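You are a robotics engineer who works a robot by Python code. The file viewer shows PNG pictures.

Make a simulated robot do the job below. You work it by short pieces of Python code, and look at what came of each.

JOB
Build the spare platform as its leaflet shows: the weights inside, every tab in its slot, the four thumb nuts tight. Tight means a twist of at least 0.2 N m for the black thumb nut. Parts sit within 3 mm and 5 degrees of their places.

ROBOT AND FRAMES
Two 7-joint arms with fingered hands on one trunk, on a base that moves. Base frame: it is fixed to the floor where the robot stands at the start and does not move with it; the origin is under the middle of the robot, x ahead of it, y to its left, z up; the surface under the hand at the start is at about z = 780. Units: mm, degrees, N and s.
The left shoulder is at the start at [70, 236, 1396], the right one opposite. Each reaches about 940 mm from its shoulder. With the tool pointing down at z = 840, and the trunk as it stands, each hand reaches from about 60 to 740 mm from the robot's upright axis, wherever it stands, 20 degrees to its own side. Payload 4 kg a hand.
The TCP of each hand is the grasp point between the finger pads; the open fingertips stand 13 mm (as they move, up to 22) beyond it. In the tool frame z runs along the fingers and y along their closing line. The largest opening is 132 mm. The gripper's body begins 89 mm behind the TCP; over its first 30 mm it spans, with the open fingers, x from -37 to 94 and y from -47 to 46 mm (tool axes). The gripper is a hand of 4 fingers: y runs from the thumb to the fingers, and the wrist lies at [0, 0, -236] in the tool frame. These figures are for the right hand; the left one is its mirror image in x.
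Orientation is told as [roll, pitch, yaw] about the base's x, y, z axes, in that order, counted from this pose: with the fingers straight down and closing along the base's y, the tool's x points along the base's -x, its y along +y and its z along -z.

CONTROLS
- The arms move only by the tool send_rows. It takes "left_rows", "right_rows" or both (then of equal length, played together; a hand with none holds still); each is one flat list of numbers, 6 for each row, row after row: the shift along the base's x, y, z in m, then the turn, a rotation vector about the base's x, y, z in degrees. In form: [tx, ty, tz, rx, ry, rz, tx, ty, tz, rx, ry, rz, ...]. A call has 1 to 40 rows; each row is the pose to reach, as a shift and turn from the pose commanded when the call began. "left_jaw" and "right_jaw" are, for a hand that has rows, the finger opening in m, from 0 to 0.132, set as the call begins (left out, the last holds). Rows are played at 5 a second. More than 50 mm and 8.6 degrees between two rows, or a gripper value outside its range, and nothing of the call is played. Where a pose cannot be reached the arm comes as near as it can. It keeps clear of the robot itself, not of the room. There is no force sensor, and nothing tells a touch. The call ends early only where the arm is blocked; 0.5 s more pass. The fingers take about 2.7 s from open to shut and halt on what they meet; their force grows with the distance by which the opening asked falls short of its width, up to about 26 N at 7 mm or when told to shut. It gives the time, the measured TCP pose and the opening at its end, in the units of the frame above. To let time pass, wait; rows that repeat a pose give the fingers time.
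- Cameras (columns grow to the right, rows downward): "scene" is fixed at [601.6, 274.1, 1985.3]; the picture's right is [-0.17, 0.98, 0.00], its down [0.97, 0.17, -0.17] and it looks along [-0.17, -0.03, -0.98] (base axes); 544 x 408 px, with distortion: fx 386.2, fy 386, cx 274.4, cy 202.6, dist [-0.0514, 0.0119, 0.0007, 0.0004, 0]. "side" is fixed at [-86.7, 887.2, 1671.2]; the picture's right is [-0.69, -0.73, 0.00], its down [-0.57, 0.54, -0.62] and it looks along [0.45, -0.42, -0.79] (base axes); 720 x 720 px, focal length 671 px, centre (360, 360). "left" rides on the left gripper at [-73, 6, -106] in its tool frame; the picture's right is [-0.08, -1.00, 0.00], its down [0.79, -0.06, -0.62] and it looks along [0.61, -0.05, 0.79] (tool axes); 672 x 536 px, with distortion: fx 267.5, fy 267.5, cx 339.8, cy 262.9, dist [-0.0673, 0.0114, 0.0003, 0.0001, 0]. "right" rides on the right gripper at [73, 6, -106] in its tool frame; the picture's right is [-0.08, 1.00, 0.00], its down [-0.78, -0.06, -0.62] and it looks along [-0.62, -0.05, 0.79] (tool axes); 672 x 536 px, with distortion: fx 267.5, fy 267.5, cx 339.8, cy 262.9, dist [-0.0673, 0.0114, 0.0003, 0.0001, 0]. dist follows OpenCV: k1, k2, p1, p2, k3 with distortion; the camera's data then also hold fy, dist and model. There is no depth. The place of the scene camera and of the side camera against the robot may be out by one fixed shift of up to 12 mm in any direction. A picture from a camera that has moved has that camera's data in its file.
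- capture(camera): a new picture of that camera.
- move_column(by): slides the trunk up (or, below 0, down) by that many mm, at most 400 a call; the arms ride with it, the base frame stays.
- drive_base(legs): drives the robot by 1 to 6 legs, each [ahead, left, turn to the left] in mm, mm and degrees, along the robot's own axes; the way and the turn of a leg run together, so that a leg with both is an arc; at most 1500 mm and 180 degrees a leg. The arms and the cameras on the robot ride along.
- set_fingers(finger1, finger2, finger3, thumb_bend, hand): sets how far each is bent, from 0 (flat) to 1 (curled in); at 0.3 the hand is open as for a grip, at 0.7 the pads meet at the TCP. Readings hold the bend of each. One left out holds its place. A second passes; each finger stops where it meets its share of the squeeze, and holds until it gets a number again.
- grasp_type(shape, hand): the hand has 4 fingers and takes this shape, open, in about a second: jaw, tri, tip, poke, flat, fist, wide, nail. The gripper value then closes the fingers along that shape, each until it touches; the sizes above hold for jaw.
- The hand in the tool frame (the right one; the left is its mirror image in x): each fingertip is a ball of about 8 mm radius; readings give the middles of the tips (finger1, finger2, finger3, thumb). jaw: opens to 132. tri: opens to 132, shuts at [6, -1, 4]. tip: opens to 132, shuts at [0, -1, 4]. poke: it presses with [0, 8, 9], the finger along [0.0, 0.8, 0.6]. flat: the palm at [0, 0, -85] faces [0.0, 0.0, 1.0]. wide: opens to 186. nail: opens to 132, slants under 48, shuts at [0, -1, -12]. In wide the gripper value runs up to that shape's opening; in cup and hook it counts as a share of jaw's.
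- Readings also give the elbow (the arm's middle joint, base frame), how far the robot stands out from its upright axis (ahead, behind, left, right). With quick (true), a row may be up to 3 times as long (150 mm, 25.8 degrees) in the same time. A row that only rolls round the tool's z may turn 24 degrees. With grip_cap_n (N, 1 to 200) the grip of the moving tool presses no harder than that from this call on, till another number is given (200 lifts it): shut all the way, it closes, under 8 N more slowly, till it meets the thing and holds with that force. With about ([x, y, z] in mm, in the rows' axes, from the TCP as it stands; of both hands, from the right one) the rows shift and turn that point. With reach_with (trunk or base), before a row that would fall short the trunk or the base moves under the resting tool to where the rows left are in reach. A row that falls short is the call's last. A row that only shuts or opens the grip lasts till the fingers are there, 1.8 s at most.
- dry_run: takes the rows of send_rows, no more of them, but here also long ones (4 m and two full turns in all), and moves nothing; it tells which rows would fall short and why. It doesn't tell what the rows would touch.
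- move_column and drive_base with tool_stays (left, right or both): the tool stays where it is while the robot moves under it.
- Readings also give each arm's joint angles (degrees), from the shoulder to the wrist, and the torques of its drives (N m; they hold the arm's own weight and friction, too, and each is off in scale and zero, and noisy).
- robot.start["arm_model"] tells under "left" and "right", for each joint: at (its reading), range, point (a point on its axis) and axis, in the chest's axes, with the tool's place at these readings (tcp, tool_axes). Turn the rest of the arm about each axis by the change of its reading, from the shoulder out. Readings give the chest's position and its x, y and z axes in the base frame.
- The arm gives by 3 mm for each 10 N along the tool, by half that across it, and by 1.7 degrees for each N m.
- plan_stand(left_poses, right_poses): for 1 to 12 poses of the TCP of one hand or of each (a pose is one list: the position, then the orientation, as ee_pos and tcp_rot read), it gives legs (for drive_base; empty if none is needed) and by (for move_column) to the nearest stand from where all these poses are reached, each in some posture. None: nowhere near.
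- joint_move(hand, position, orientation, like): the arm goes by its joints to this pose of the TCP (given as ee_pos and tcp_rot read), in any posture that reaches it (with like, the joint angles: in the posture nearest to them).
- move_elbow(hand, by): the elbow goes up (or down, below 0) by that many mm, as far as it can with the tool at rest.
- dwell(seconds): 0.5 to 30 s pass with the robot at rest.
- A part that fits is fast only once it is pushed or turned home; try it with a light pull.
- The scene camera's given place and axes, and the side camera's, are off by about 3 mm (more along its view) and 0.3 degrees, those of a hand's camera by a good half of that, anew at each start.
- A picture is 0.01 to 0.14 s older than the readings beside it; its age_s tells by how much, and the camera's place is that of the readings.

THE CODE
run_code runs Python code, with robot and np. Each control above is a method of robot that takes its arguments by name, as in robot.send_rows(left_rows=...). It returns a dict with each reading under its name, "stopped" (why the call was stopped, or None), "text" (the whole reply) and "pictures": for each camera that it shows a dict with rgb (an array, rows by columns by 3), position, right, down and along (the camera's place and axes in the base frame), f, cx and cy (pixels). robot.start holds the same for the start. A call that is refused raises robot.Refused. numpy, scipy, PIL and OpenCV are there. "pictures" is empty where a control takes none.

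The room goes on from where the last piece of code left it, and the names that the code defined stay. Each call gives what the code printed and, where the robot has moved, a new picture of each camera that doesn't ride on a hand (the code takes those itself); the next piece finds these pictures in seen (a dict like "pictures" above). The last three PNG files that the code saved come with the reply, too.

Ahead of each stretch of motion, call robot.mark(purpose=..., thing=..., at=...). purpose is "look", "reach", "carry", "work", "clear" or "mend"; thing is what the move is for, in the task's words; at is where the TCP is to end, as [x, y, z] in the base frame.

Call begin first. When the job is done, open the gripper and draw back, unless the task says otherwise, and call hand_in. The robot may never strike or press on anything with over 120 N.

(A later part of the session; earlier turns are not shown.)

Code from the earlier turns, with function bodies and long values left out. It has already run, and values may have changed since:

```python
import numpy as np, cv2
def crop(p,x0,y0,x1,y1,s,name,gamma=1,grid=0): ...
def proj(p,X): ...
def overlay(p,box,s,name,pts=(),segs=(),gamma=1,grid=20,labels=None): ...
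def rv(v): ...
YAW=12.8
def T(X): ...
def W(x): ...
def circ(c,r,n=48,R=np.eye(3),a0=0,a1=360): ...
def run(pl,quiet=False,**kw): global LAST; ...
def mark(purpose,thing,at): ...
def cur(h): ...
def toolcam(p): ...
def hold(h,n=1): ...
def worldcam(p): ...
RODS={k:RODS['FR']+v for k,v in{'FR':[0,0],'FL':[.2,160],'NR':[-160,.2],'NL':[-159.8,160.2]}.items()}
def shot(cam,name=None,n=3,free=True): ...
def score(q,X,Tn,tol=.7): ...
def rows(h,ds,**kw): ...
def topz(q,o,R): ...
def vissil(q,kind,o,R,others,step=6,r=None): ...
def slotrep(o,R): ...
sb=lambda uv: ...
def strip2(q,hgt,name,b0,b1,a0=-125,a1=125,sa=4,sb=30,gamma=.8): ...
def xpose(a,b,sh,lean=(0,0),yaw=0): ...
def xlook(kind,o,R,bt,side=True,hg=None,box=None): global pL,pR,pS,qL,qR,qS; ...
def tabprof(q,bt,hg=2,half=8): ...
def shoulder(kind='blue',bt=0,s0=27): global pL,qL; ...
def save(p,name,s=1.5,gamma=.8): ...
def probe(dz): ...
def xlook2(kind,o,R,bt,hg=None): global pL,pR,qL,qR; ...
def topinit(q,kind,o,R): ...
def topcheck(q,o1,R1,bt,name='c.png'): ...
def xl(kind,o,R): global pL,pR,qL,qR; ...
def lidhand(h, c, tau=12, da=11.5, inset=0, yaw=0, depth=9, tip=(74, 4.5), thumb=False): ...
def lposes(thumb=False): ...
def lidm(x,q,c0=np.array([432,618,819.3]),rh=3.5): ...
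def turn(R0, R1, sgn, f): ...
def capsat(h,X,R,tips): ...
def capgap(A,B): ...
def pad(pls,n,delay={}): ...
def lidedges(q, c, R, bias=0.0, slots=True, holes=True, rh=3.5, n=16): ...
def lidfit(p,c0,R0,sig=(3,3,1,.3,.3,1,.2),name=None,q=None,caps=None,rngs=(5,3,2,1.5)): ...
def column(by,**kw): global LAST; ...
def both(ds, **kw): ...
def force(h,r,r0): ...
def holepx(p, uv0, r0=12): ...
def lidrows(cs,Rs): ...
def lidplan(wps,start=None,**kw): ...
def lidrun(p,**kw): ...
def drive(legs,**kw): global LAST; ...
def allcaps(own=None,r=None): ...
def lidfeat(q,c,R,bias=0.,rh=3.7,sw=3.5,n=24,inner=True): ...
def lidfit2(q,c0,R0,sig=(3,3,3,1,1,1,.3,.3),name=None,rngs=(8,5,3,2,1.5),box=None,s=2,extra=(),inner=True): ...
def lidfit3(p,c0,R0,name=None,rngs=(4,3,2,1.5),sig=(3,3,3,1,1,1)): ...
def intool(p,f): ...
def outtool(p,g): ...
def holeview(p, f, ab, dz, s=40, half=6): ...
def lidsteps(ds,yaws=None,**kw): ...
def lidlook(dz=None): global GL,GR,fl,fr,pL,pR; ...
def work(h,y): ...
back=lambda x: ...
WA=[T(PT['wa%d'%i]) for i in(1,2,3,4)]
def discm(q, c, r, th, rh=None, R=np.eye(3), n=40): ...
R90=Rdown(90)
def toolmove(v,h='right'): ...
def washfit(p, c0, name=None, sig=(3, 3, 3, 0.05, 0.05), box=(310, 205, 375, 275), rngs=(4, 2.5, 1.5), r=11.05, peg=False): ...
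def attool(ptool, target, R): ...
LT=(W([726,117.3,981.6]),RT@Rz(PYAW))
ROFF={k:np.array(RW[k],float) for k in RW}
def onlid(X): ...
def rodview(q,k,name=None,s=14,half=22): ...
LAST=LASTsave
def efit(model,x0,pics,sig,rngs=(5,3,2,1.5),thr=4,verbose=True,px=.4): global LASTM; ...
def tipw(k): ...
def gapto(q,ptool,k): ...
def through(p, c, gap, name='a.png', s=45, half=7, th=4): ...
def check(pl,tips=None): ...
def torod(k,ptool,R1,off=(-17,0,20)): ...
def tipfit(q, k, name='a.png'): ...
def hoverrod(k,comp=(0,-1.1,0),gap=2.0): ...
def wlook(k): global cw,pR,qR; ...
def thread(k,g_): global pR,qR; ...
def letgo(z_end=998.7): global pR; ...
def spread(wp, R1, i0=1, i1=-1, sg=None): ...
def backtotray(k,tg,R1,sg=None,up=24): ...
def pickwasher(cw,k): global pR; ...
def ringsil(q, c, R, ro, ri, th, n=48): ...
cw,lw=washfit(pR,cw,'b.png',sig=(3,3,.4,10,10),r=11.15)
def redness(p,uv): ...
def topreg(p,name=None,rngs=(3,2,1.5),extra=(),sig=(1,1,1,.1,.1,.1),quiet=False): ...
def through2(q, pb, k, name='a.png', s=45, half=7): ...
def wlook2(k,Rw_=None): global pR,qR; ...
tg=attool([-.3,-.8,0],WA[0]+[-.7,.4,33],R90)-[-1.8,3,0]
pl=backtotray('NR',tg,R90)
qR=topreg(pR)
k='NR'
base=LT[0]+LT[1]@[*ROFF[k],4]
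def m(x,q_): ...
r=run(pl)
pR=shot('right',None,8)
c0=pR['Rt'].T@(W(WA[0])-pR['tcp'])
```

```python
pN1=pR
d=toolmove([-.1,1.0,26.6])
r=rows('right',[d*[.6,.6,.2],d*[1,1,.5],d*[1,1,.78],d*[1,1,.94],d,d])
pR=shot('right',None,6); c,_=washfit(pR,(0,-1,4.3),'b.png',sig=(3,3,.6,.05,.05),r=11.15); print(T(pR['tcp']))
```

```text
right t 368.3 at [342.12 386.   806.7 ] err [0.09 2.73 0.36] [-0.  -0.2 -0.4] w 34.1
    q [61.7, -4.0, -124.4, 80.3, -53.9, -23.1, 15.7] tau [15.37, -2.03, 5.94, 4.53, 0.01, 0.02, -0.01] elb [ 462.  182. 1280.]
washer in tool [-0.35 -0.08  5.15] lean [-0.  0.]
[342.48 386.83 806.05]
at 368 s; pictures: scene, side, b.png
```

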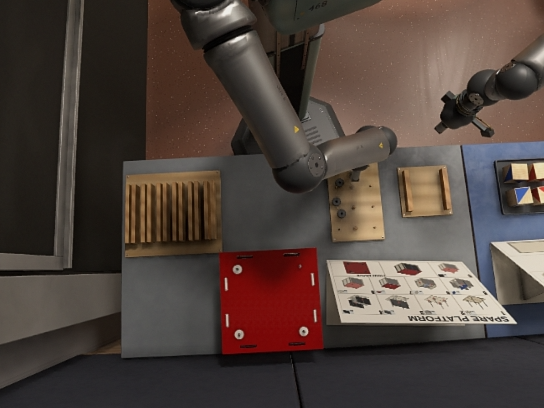

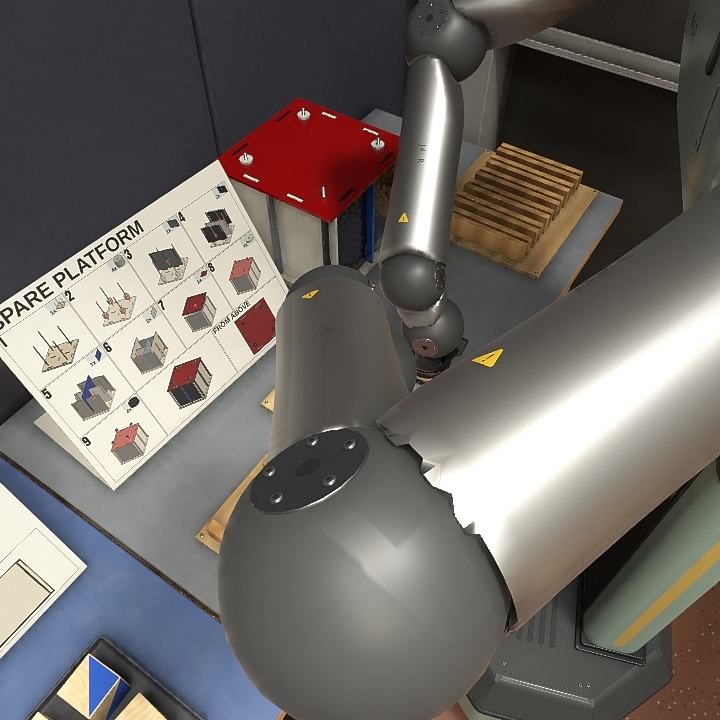

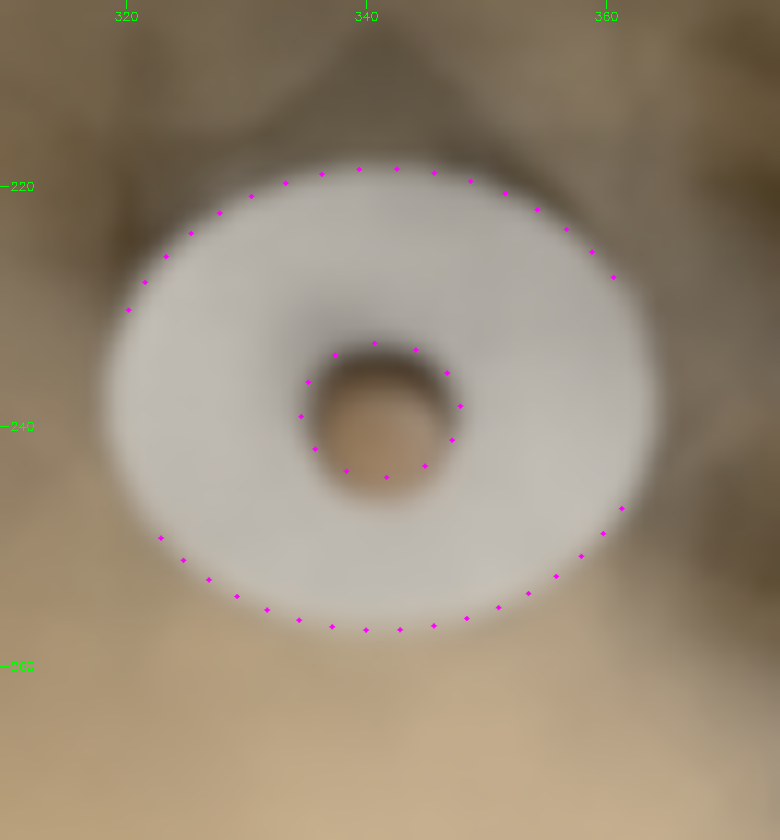

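```python
d=np.array([0,-.2,-3.0])
r=rows('right',[d*.8,d,d,d],right_jaw=0.0,grip_cap_n=10)
print(r['right_fingertips'])
pR=shot('right',None,6); c,_=washfit(pR,c-[0,0,1.5],'a.png',sig=(3,3,.8,3,3),r=11.15)
mark('carry','white washer',np.r_[RODS['NL'],998])
r=rows('right',[(0,0,2),(0,0,6),(0,0,12),(0,0,20)]); print(r['right_fingertips'])
pR=shot('right',None,8); cw,l=washfit(pR,c,'b.png',sig=(3,3,.8,5,5),r=11.15)
```

```text
right t 369.6 at [340.51 386.57 804.8 ] err [-1.52  3.51  1.46] [-0.  -0.5 -0.3] w 13.3
    q [61.6, -4.2, -124.4, 80.1, -53.9, -23.4, 15.7] tau [12.97, -3.28, 5.36, 4.46, 0.12, 0.29, -0.07] elb [ 461.  183. 1277.]
[[23.2, 10.5, 4.7], [-0.4, 18.7, 5.8], [-22.7, 9.9, 4.7], [0.5, -18.8, 4.2]]
washer in tool [0.58 0.5  3.69] lean [-0.9  0.5]
right t 370.9 at [340.78 385.99 823.1 ] err [-1.24  2.93 -0.24] [-0.  -0.2 -0.4] w 10.2
    q [64.2, -3.6, -123.9, 84.1, -55.6, -22.9, 18.6] tau [15.43, -1.76, 6.06, 4.42, -0.08, 0.05, -0.03] elb [ 469.  183. 1290.]
[[22.3, 5.0, 4.2], [-0.1, 19.6, 6.4], [-23.3, 4.6, 4.1], [0.2, -16.3, 2.5]]
washer in tool [1.7  3.84 3.6 ] lean [10.6 -1.1]
at 371 s; pictures: scene, side, a.png, b.png
```

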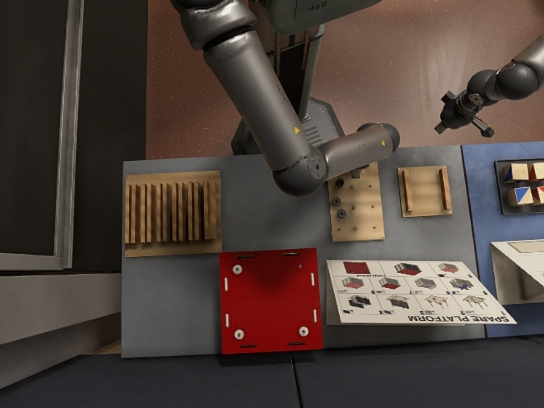

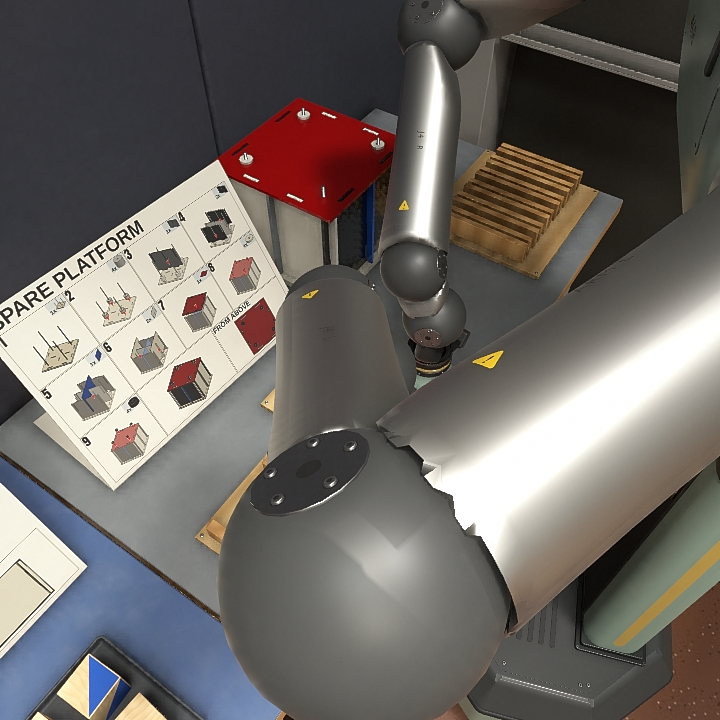

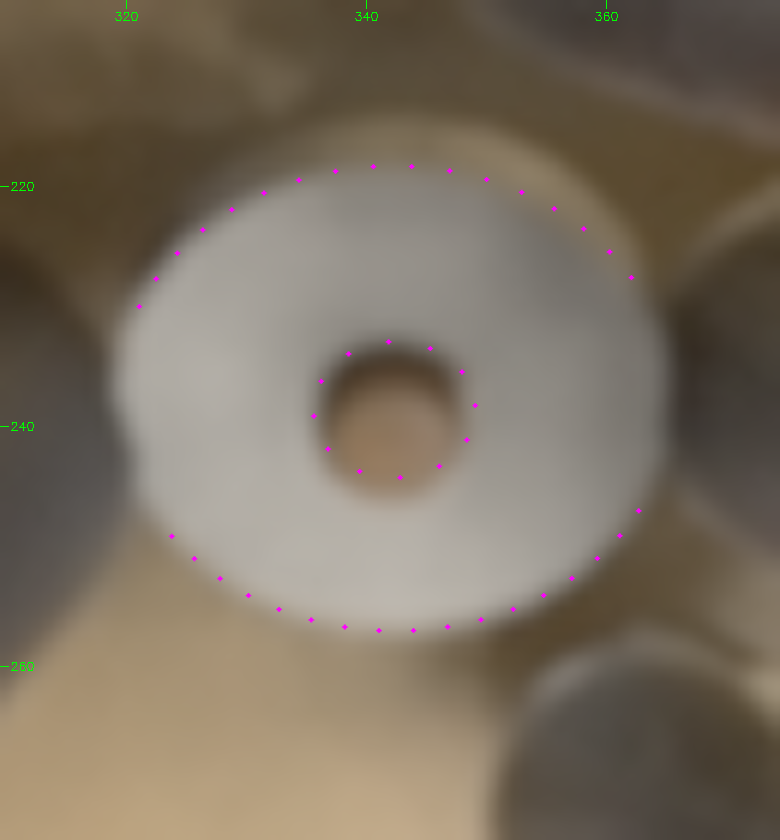

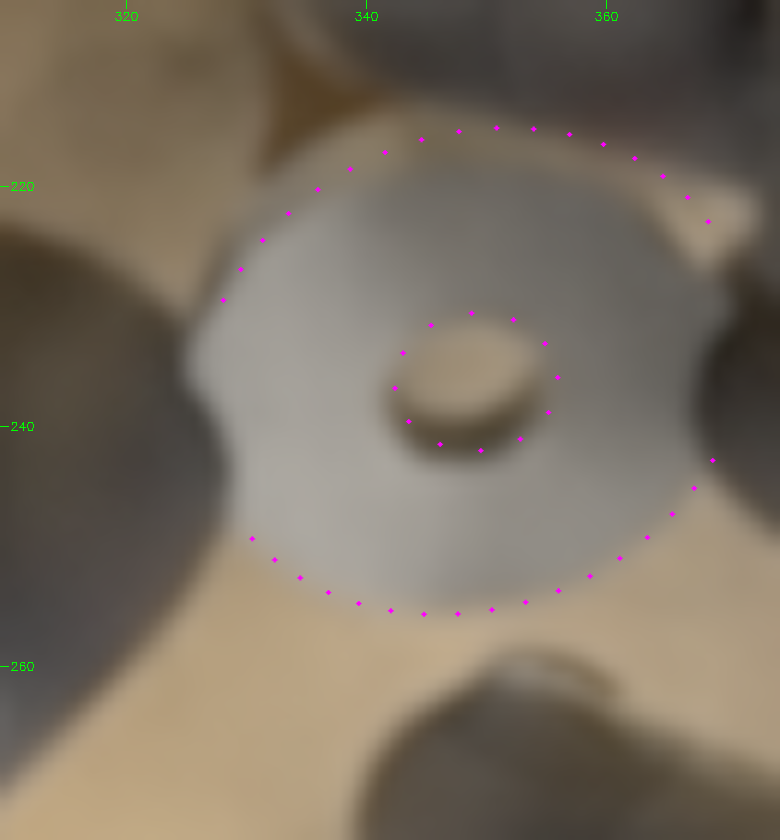

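```python
q=toolcam(pR); x0=np.array([.9,2.9,3.8,6,0])
def mw(x,q_):
    R=rv([x[3],x[4],0]); Xo,Xi,Tn,a=ringsil(q_,x[:3],R,11.1,3.25,4)
    Xt,_=circ(x[:3],11.1,48,R); Xh,_=circ(x[:3],3.3,48,R)
    ok=((a>115)&(a<245))|((a>295)|(a<60)); far=(a>130)&(a<230)
    return np.vstack([Xt[ok],Xi[::2],Xh[far]]),np.vstack([Tn[ok],Tn[::2],Tn[far]])
x=efit(mw,x0,[q],(2,2,.4,10,10),rngs=(2,1.5,1.2),thr=2)
overlay(pR,(310,205,375,275),12,'b.png',pts=proj(q,mw(x,q)[0]),gamma=.6);
```

```text
fit [0.64 3.32 4.18 4.57 2.04] +- [0.24 0.07 0.38 1.08 0.86] n [68] med px 0.13
at 371 s; pictures: b.png
```

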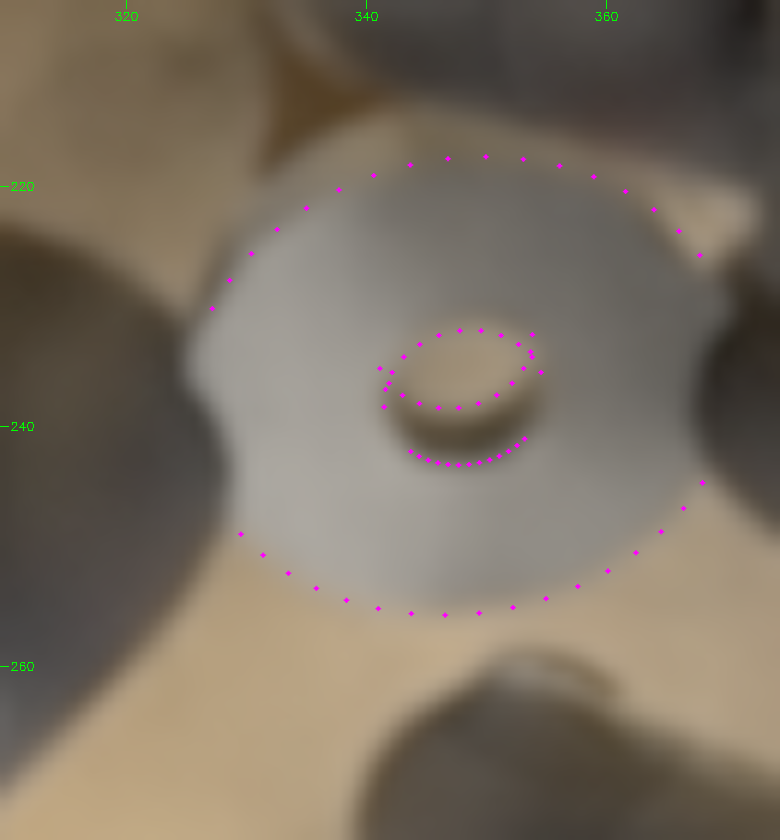

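```python
cw=np.array([.75,3.3,4.0]); Rw=rv([5,1,0]); pb=cw+Rw@[0,0,4]; R1=R90@Rw.T
pl=torod('NL',pb,R1,off=(-17,0,22)); check(pl)
r=run(pl); print(r['right_fingertips'])
pR=shot('right',None,8); qR=topreg(pR,'c.png'); rodview(qR,'NL','a.png',16)
q=toolcam(pR); Xo,Xi,Tn,a=ringsil(q,cw,Rw,11.1,3.25,4)
overlay(pR,(310,205,375,275),12,'b.png',pts=proj(q,np.vstack([Xo,Xi[::2]])),gamma=.6);
```

```text
14 every row is in reach leaflet 114 box/rods [238, 234, 218, 187, 152, 118, 88, 66, 47, 40, 37, 19, 14, 14]
right t 374.7 at [ 632.27  197.53 1028.5 ] err [-0.93  2.08 -0.11] [ 0.   -0.   -0.36] w 8.0
    q [93.0, 37.0, -116.2, 91.1, -65.9, 6.8, -16.1] tau [19.83, 0.56, 7.34, 0.93, -0.25, 0.14, 0.07] elb [ 540.  -40. 1460.]
[[23.2, 3.9, 3.5], [-0.4, 18.5, 5.3], [-22.7, 3.8, 4.3], [0.0, -15.8, 3.9]]
reg [-0.65 -1.05 -0.09 -0.12  0.18 -0.15] n 85 med 0.2 tcp [ 632.29  196.96 1028.69]
at 375 s; pictures: scene, side, c.png, a.png, b.png
```

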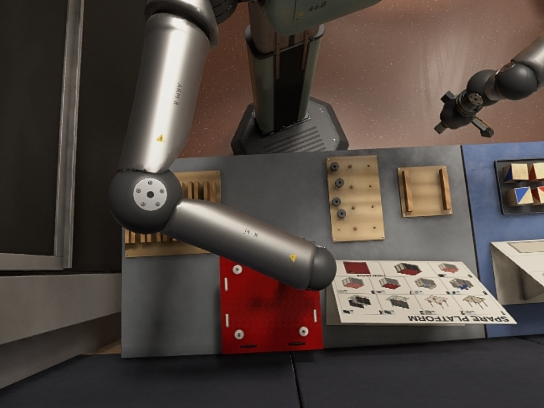

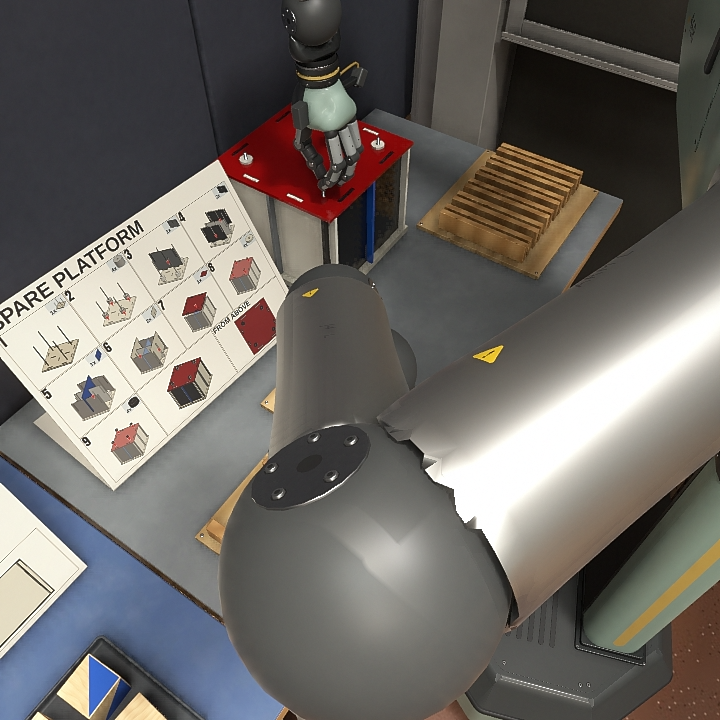

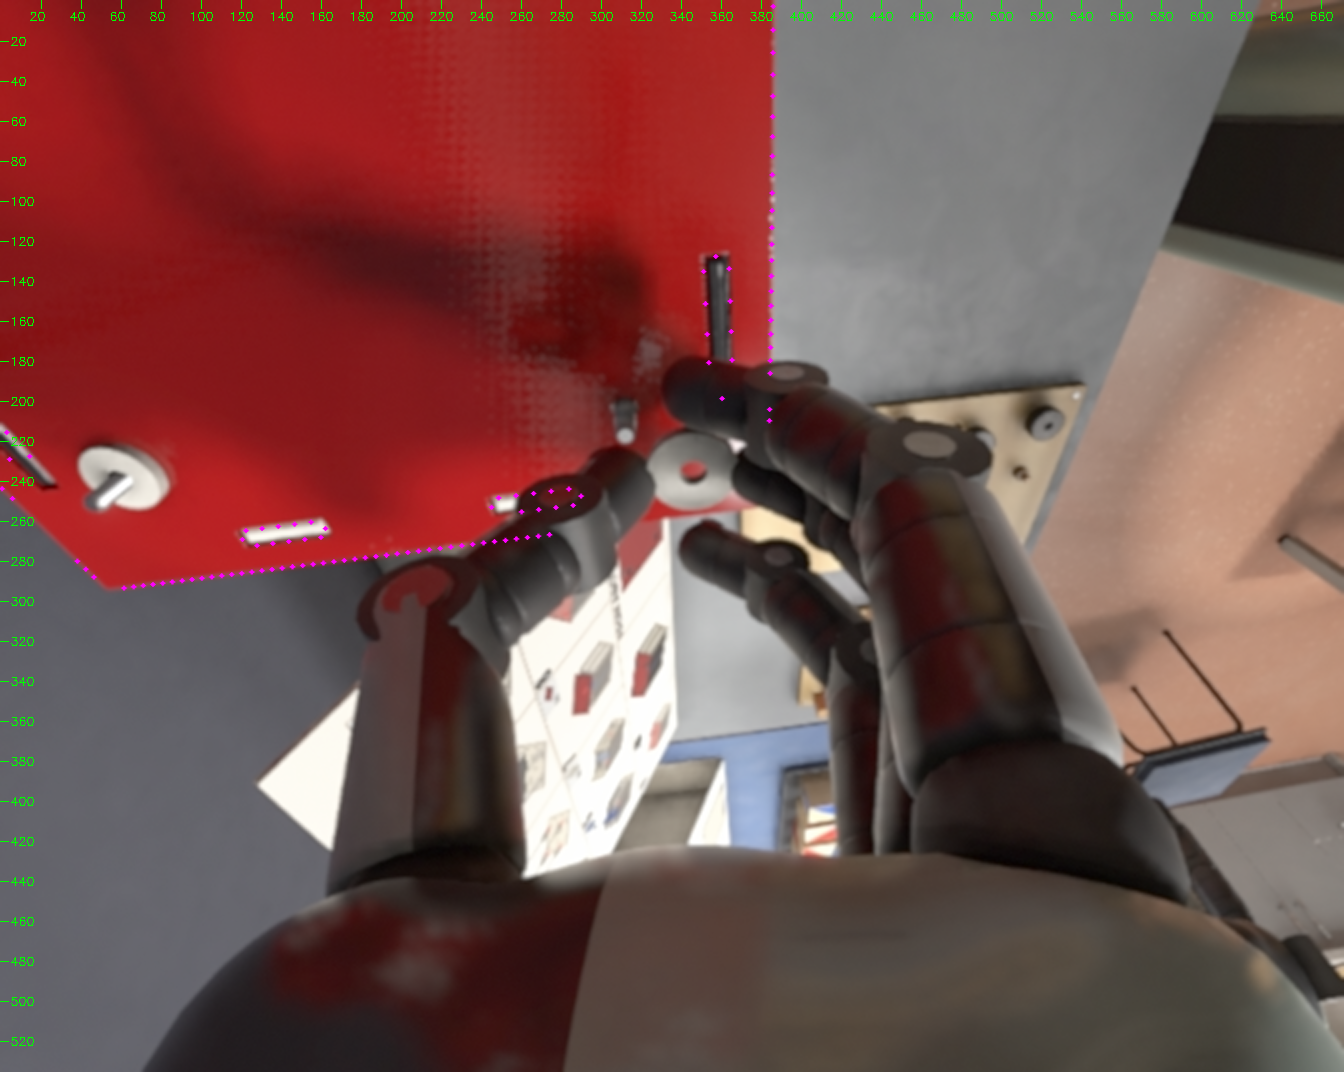

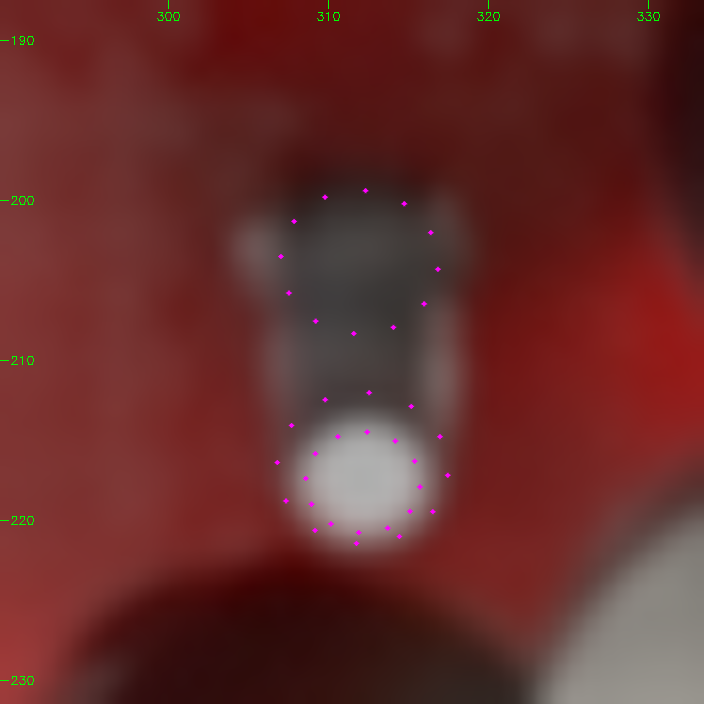

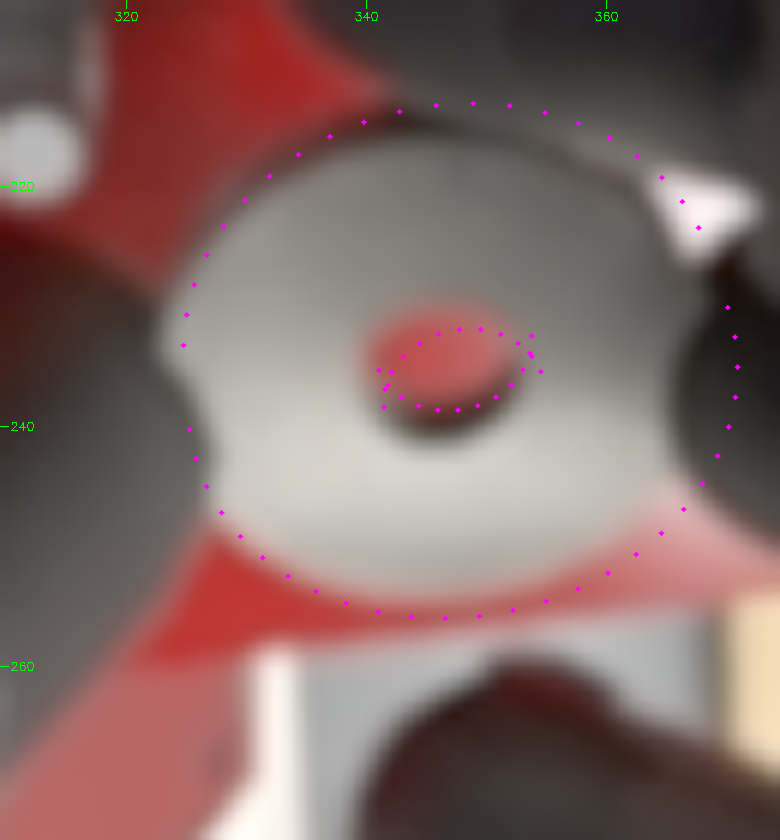

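```python
def wrefit(sig=(2,2,.25,4,4)):
    global cw,Rw,pb,lw
    q=toolcam(pR); x=efit(mw,np.r_[cw,lw],[q],sig,rngs=(3,2,1.5,1.2),thr=2); cw=x[:3]; lw=x[3:]; Rw=rv([*lw,0]); pb=cw+Rw@[0,0,4]
    overlay(pR,(310,205,375,275),12,'b.png',pts=proj(q,mw(x,q)[0]),gamma=.6)
lw=np.array([4.,0]); cw=np.array([1.8,2.3,4.0]); wrefit()
d=gapto(qR,pb,'NL')+[0,0,2.2]+[0,-.6,0]; print(d)
rows('right',[d*[.3,.3,.15],d*[.7,.7,.4],d*[.95,.95,.7],d*[1,1,.92],d,d])
pR=shot('right',None,8); wrefit(); qR=topreg(pR); g_=gapto(qR,pb,'NL'); print(g_); through2(qR,pb,'NL')
```

```text
fit [1.67 2.5  4.04 4.55 0.87] +- [0.15 0.05 0.24 0.8  0.55] n [67] med px 0.16
[ 16.68   1.41 -19.76]
right t 376.1 at [ 649.06  200.07 1008.6 ] err [-0.83  3.22 -0.25] [-0.1  -0.   -0.36] w 8.0
    q [92.6, 34.3, -119.1, 85.7, -63.1, 9.0, -18.2] tau [20.05, 1.97, 6.51, 0.61, 0.0, 0.05, -0.07] elb [ 542.  -25. 1450.]
fit [1.53 2.3  4.08 2.37 2.08] +- [0.16 0.06 0.24 0.83 0.51] n [65] med px 0.21
reg [ 0.25 -0.6   0.25 -0.08  0.15 -0.14] n 63 med 0.25 tcp [ 649.47  199.71 1008.57]
[-0.53 -0.8  -1.8 ]
up = [-0.01 -1.    0.  ] right = [-1.    0.01  0.  ]
at 376 s; pictures: scene, side, b.png, a.png
```

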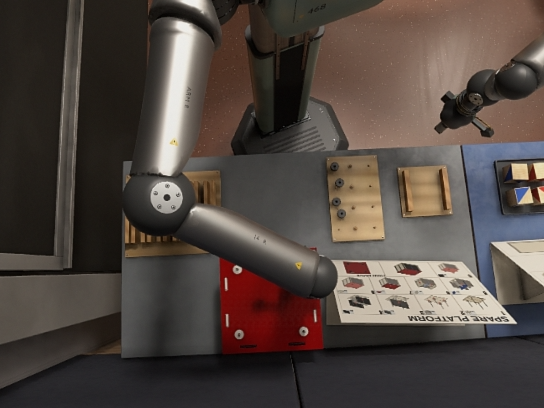

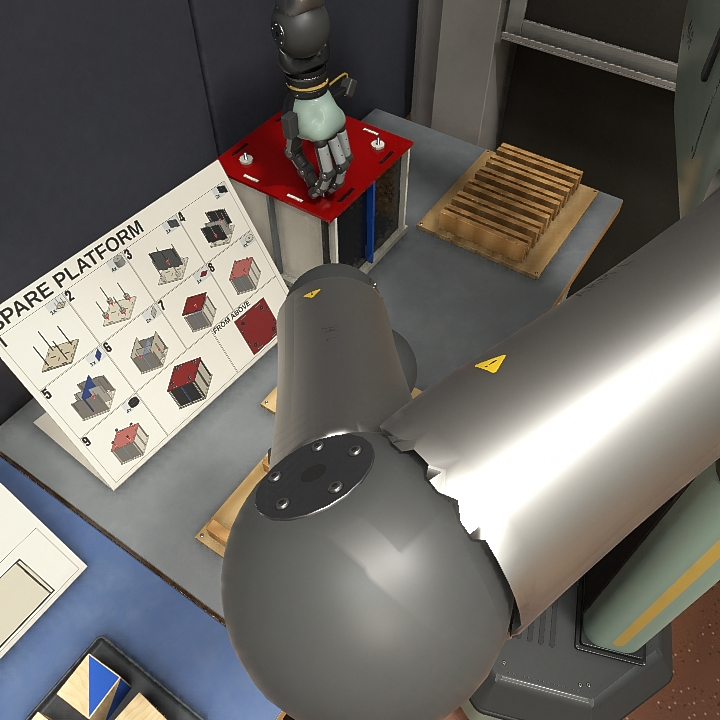

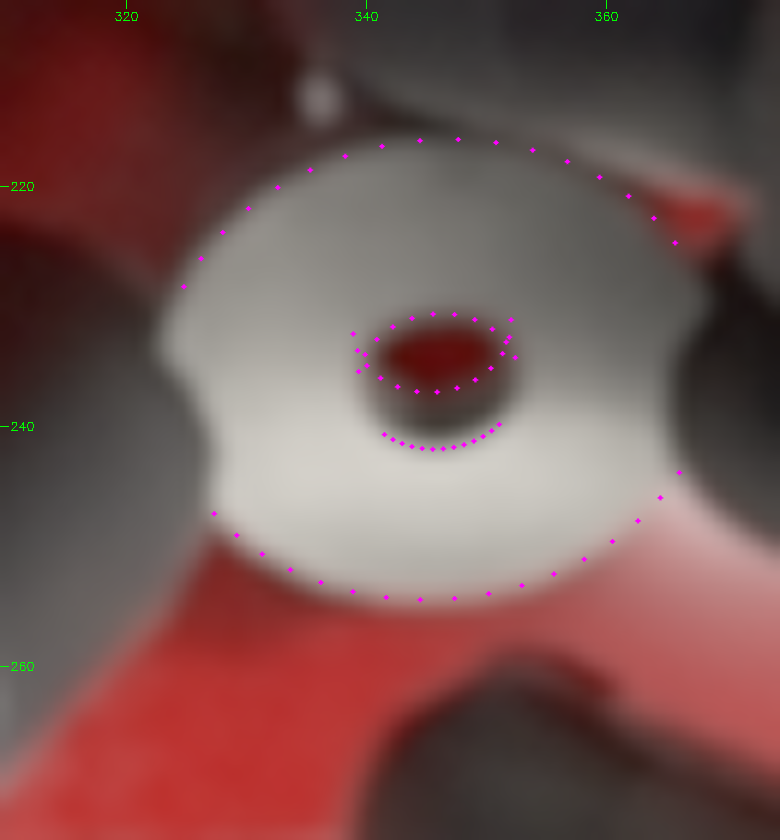

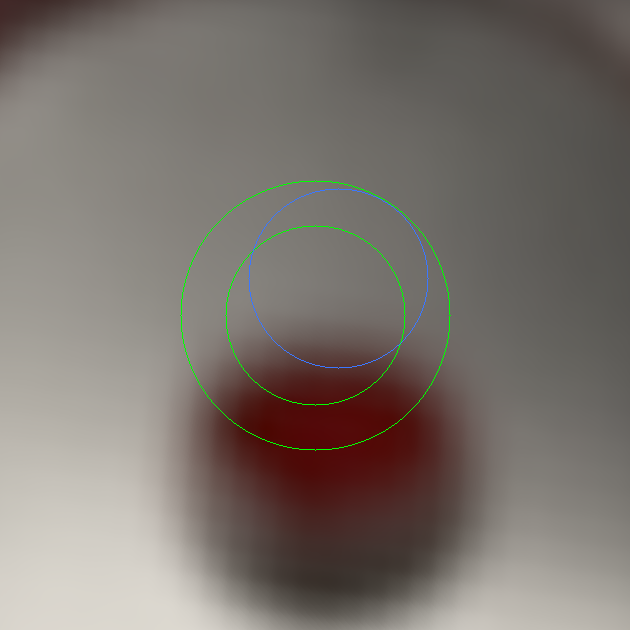

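```python
d=np.array([-.35,-1.0,-.4]); rows('right',[d*.6,d,d])
pR=shot('right',None,8); wrefit(); qR=topreg(pR); g_=gapto(qR,pb,'NL'); print(g_); through2(qR,pb,'NL')
```

```text
right t 376.8 at [ 649.56  200.47 1008.1 ] err [ 0.02  4.61 -0.35] [ 0.   -0.   -0.36] w 8.0
    q [92.5, 34.3, -119.2, 85.6, -63.1, 8.9, -18.3] tau [20.95, 1.98, 7.29, 0.86, -0.07, 0.16, 0.0] elb [ 542.  -25. 1450.]
fit [1.72 2.46 4.11 4.4  0.43] +- [0.16 0.06 0.24 0.91 0.61] n [61] med px 0.14
reg [ 0.26 -1.3  -0.15 -0.08  0.2  -0.18] n 63 med 0.24 tcp [ 649.72  199.18 1007.6 ]
[-0.76 -0.21 -0.81]
up = [-0.01 -1.    0.  ] right = [-1.    0.01  0.  ]
at 377 s; pictures: scene, side, b.png, a.png
```

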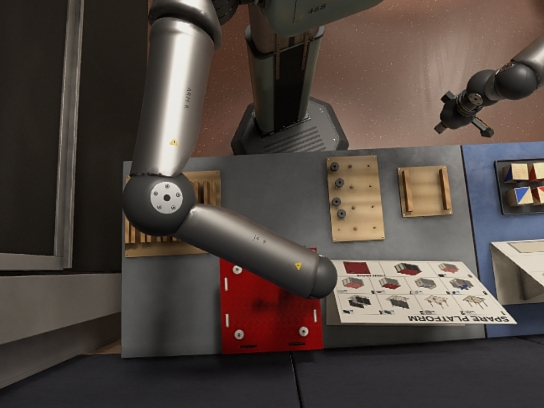

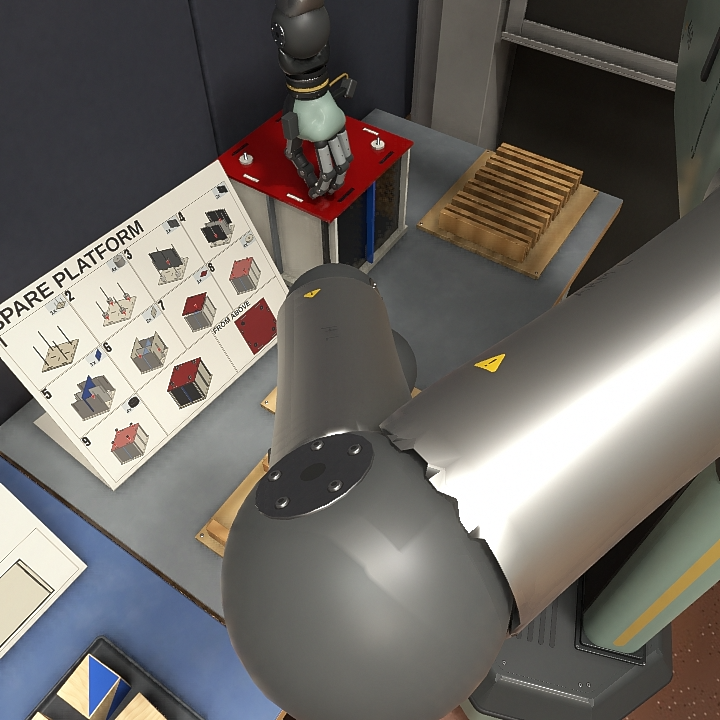

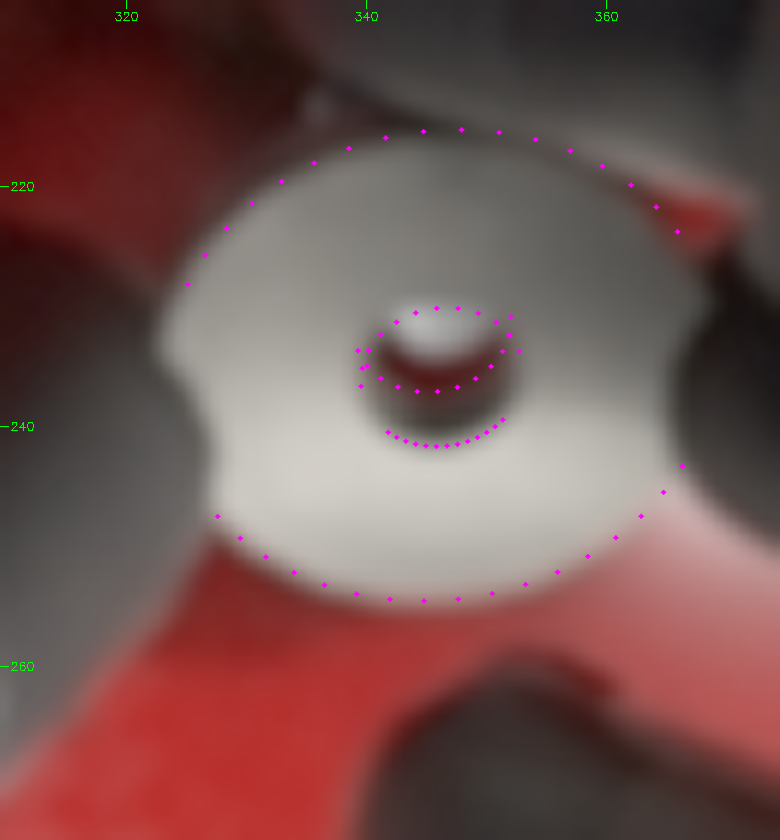

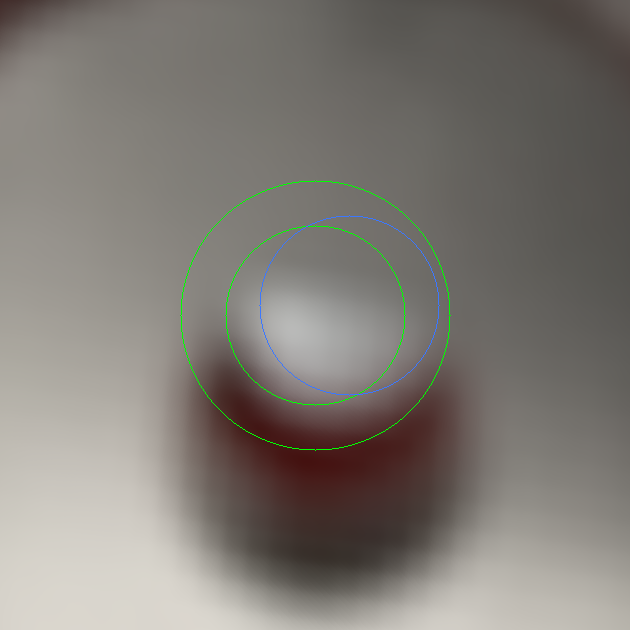

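```python
d=np.array([-.2,-.1,0]); z=-.9
rows('right',[d*.5+[0,0,-1],d+[0,0,-2.5],d+[0,0,z-3.5],d+[0,0,z-5.5],d+[0,0,z-7],d+[0,0,z-7]])
print(LAST['right_fingertips']); pR=shot('right',None,8); qR=topreg(pR); print(gapto(qR,pb,'NL')); crop(pR,300,190,390,280,8,'b.png',.7,20);
```

```text
right t 378.3 at [ 647.75  198.83 1000.9 ] err [-1.59  3.07  0.35] [ 0.   -0.   -0.36] w 8.0
    q [91.7, 34.3, -119.3, 85.4, -62.4, 8.4, -18.4] tau [20.37, 2.05, 6.9, 1.57, -0.21, 0.2, 0.02] elb [ 543.  -26. 1447.]
[[23.2, 3.9, 3.5], [-0.4, 18.5, 5.3], [-22.7, 3.8, 4.3], [0.0, -15.8, 3.9]]
reg [ 0.09 -0.25 -0.56 -0.05  0.2  -0.18] n 59 med 0.19 tcp [648.14 198.62 999.88]
[0.81 0.34 6.91]
at 378 s; pictures: scene, side, b.png
```

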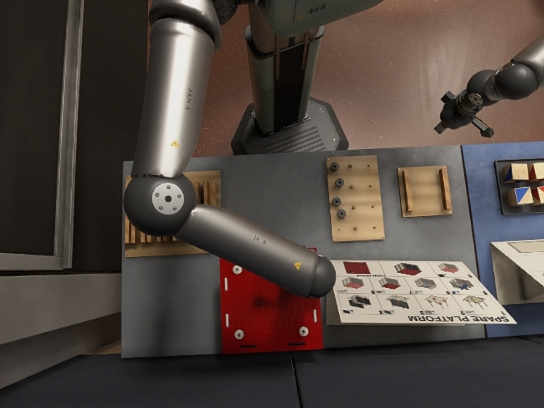

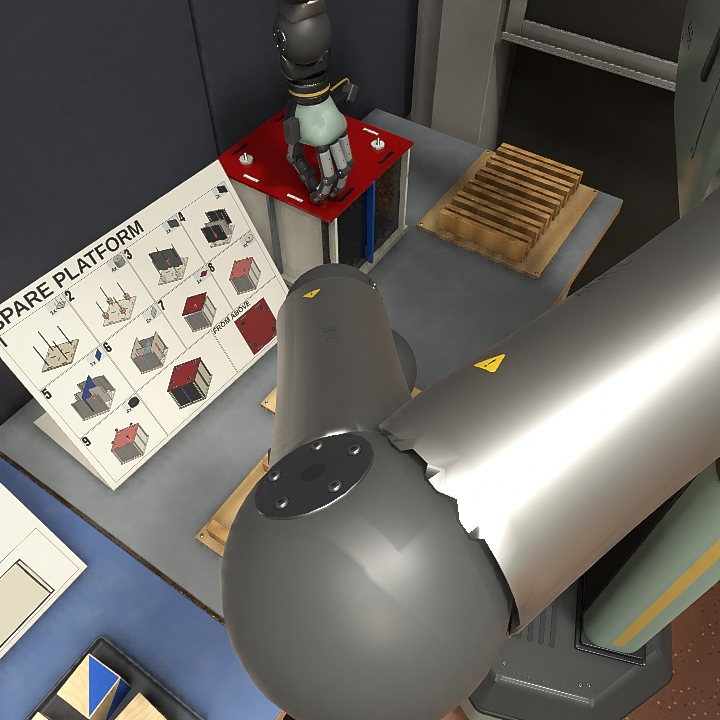

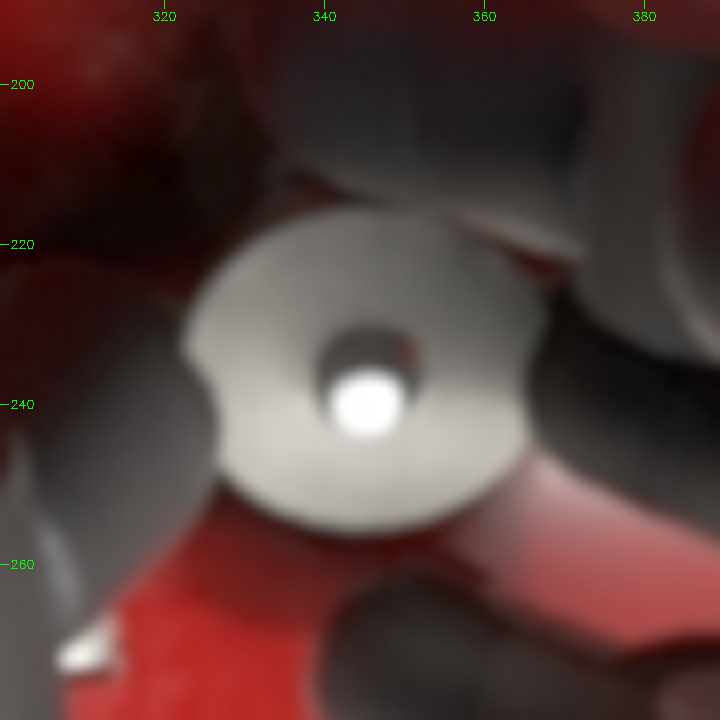

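```python
mark('clear','white washer',cur('right')+[0,0,25])
r=run(hold('right',2),right_jaw=0.040); print(r['right_fingertips'])
pR=shot('right',None,8); qR=topreg(pR); k='NL'; base=LT[0]+LT[1]@[*ROFF[k],4]
overlay(qR,(300,185,385,270),9,'b.png',pts=proj(qR,np.vstack([circ(base,11.1,48)[0],circ(tipw(k),2,12)[0]])),gamma=.6)
crop(pN1,190,80,390,200,6,'a.png',.5,20);
```

```text
right t 380.2 at [ 647.58  198.56 1001.  ] err [-1.75  2.8   0.45] [ 0.   -0.   -0.36] w 39.9
    q [91.7, 34.3, -119.3, 85.4, -62.4, 8.4, -18.4] tau [20.18, 1.22, 6.99, 1.01, -0.07, 0.12, 0.07] elb [ 541.  -27. 1446.]
[[23.2, 28.1, 5.2], [0.0, 29.1, 5.1], [-23.2, 28.2, 4.9], [-0.5, -28.8, 3.6]]
reg [ 0.34 -0.33 -0.44  0.03  0.31 -0.19] n 70 med 0.17 tcp [ 648.05  198.41 1000.26]
at 380 s; pictures: scene, side, b.png, a.png
```

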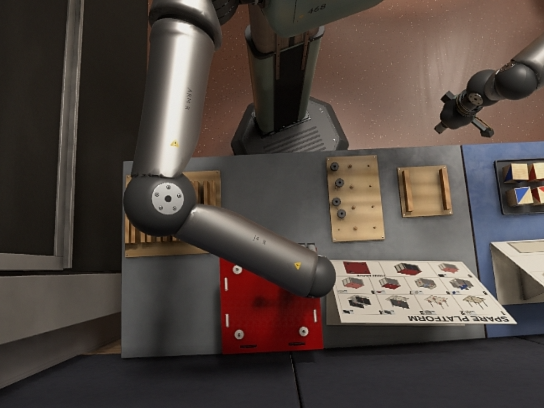

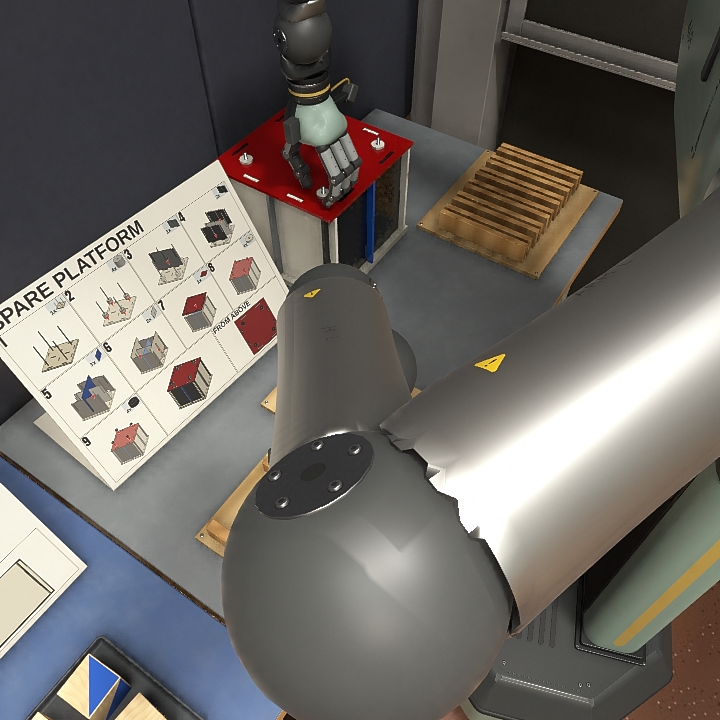

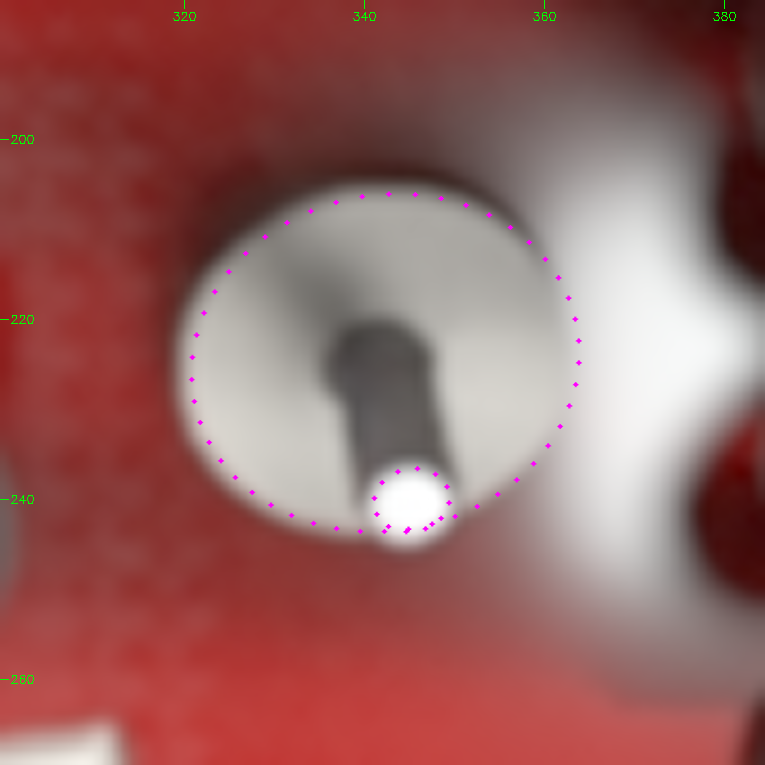

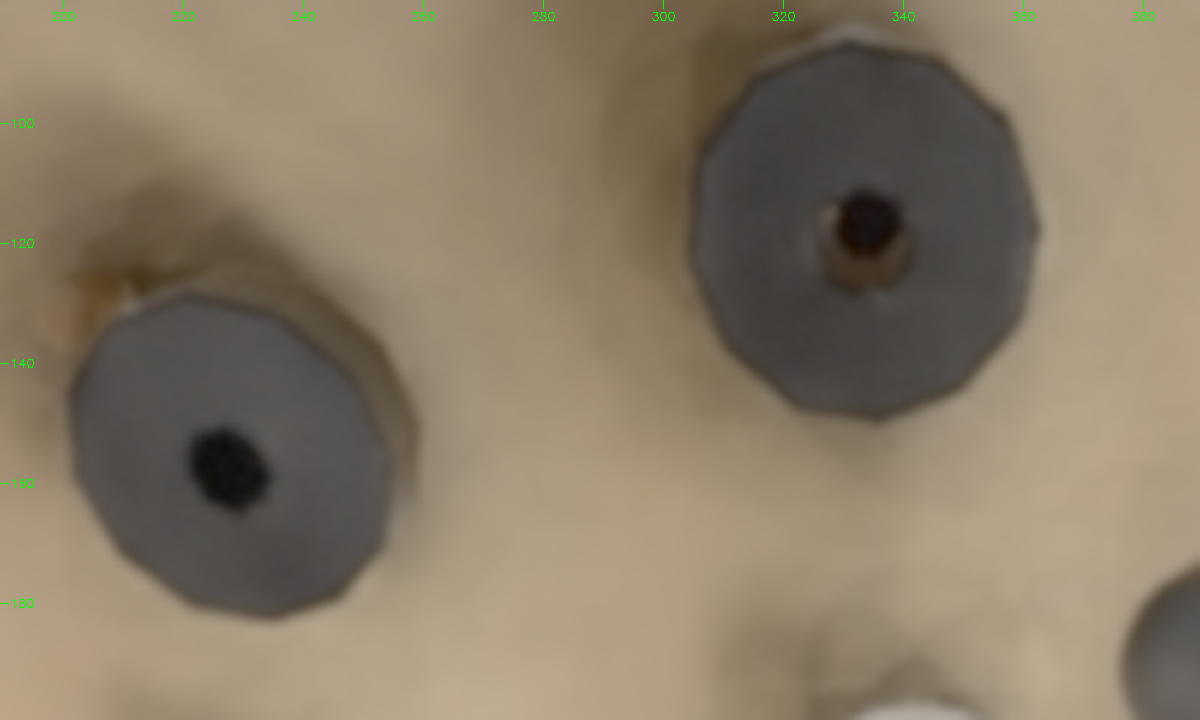

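```python
def gon(c,r,ph,R=np.eye(3),m=3,n=12):
    a=np.radians(ph+np.arange(n+1)*360/n); V=r*np.c_[np.cos(a),np.sin(a),0*a]; t=(np.arange(m)+.5)/m*.8+.1
    X=(V[:-1,None]*(1-t)[None,:,None]+V[1:,None]*t[None,:,None]).reshape(-1,3); Tn=np.repeat(V[1:]-V[:-1],m,0); Tn/=np.linalg.norm(Tn,axis=1,keepdims=True)
    return np.asarray(c)+X@R.T,Tn@R.T
def nutworld(q,c0,r=13.,sig=(3,3,.5,15,.3),rngs=(3,2,1.5),search=3):
    def m(x,q_): return gon(W(np.asarray(c0)+x[:3]),r+x[4],x[3]+YAW)
    best=max((score(q,*m([a,b,0,ph,0],q)),a,b,ph) for a in np.arange(-search,search+.1,1) for b in np.arange(-search,search+.1,1) for ph in range(0,30,5))
    x=efit(m,[best[1],best[2],0,best[3],0],[q],sig,rngs=rngs,thr=2,verbose=False); print('nut',np.round(np.asarray(c0)+x[:3],2),'corner at',round(x[3]%30,1),'r',round(r+x[4],2))
    return np.asarray(c0)+x[:3],x[3]%30,m(x,q)[0]
q=worldcam(pN1); pts=[]
for c0 in[(342,336,802.5),(395,348,802.5)]:
    c_,ph,X=nutworld(q,c0); pts.append(proj(q,X)); pts.append(proj(q,circ(W(c_),3.25,12)[0])); pts.append(proj(q,circ(W(c_-[0,0,14]),3.25,12)[0]))
overlay(pN1,(190,80,390,200),6,'a.png',pts=np.vstack(pts),gamma=.5)
crop(pN1,0,0,672,400,2,'b.png',.7,20);
```

```text
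nut [343.26 336.72 802.67] corner at 0.4 r 13.61
nut [396.78 348.54 802.67] corner at 26.7 r 13.62
at 380 s; pictures: a.png, b.png
```

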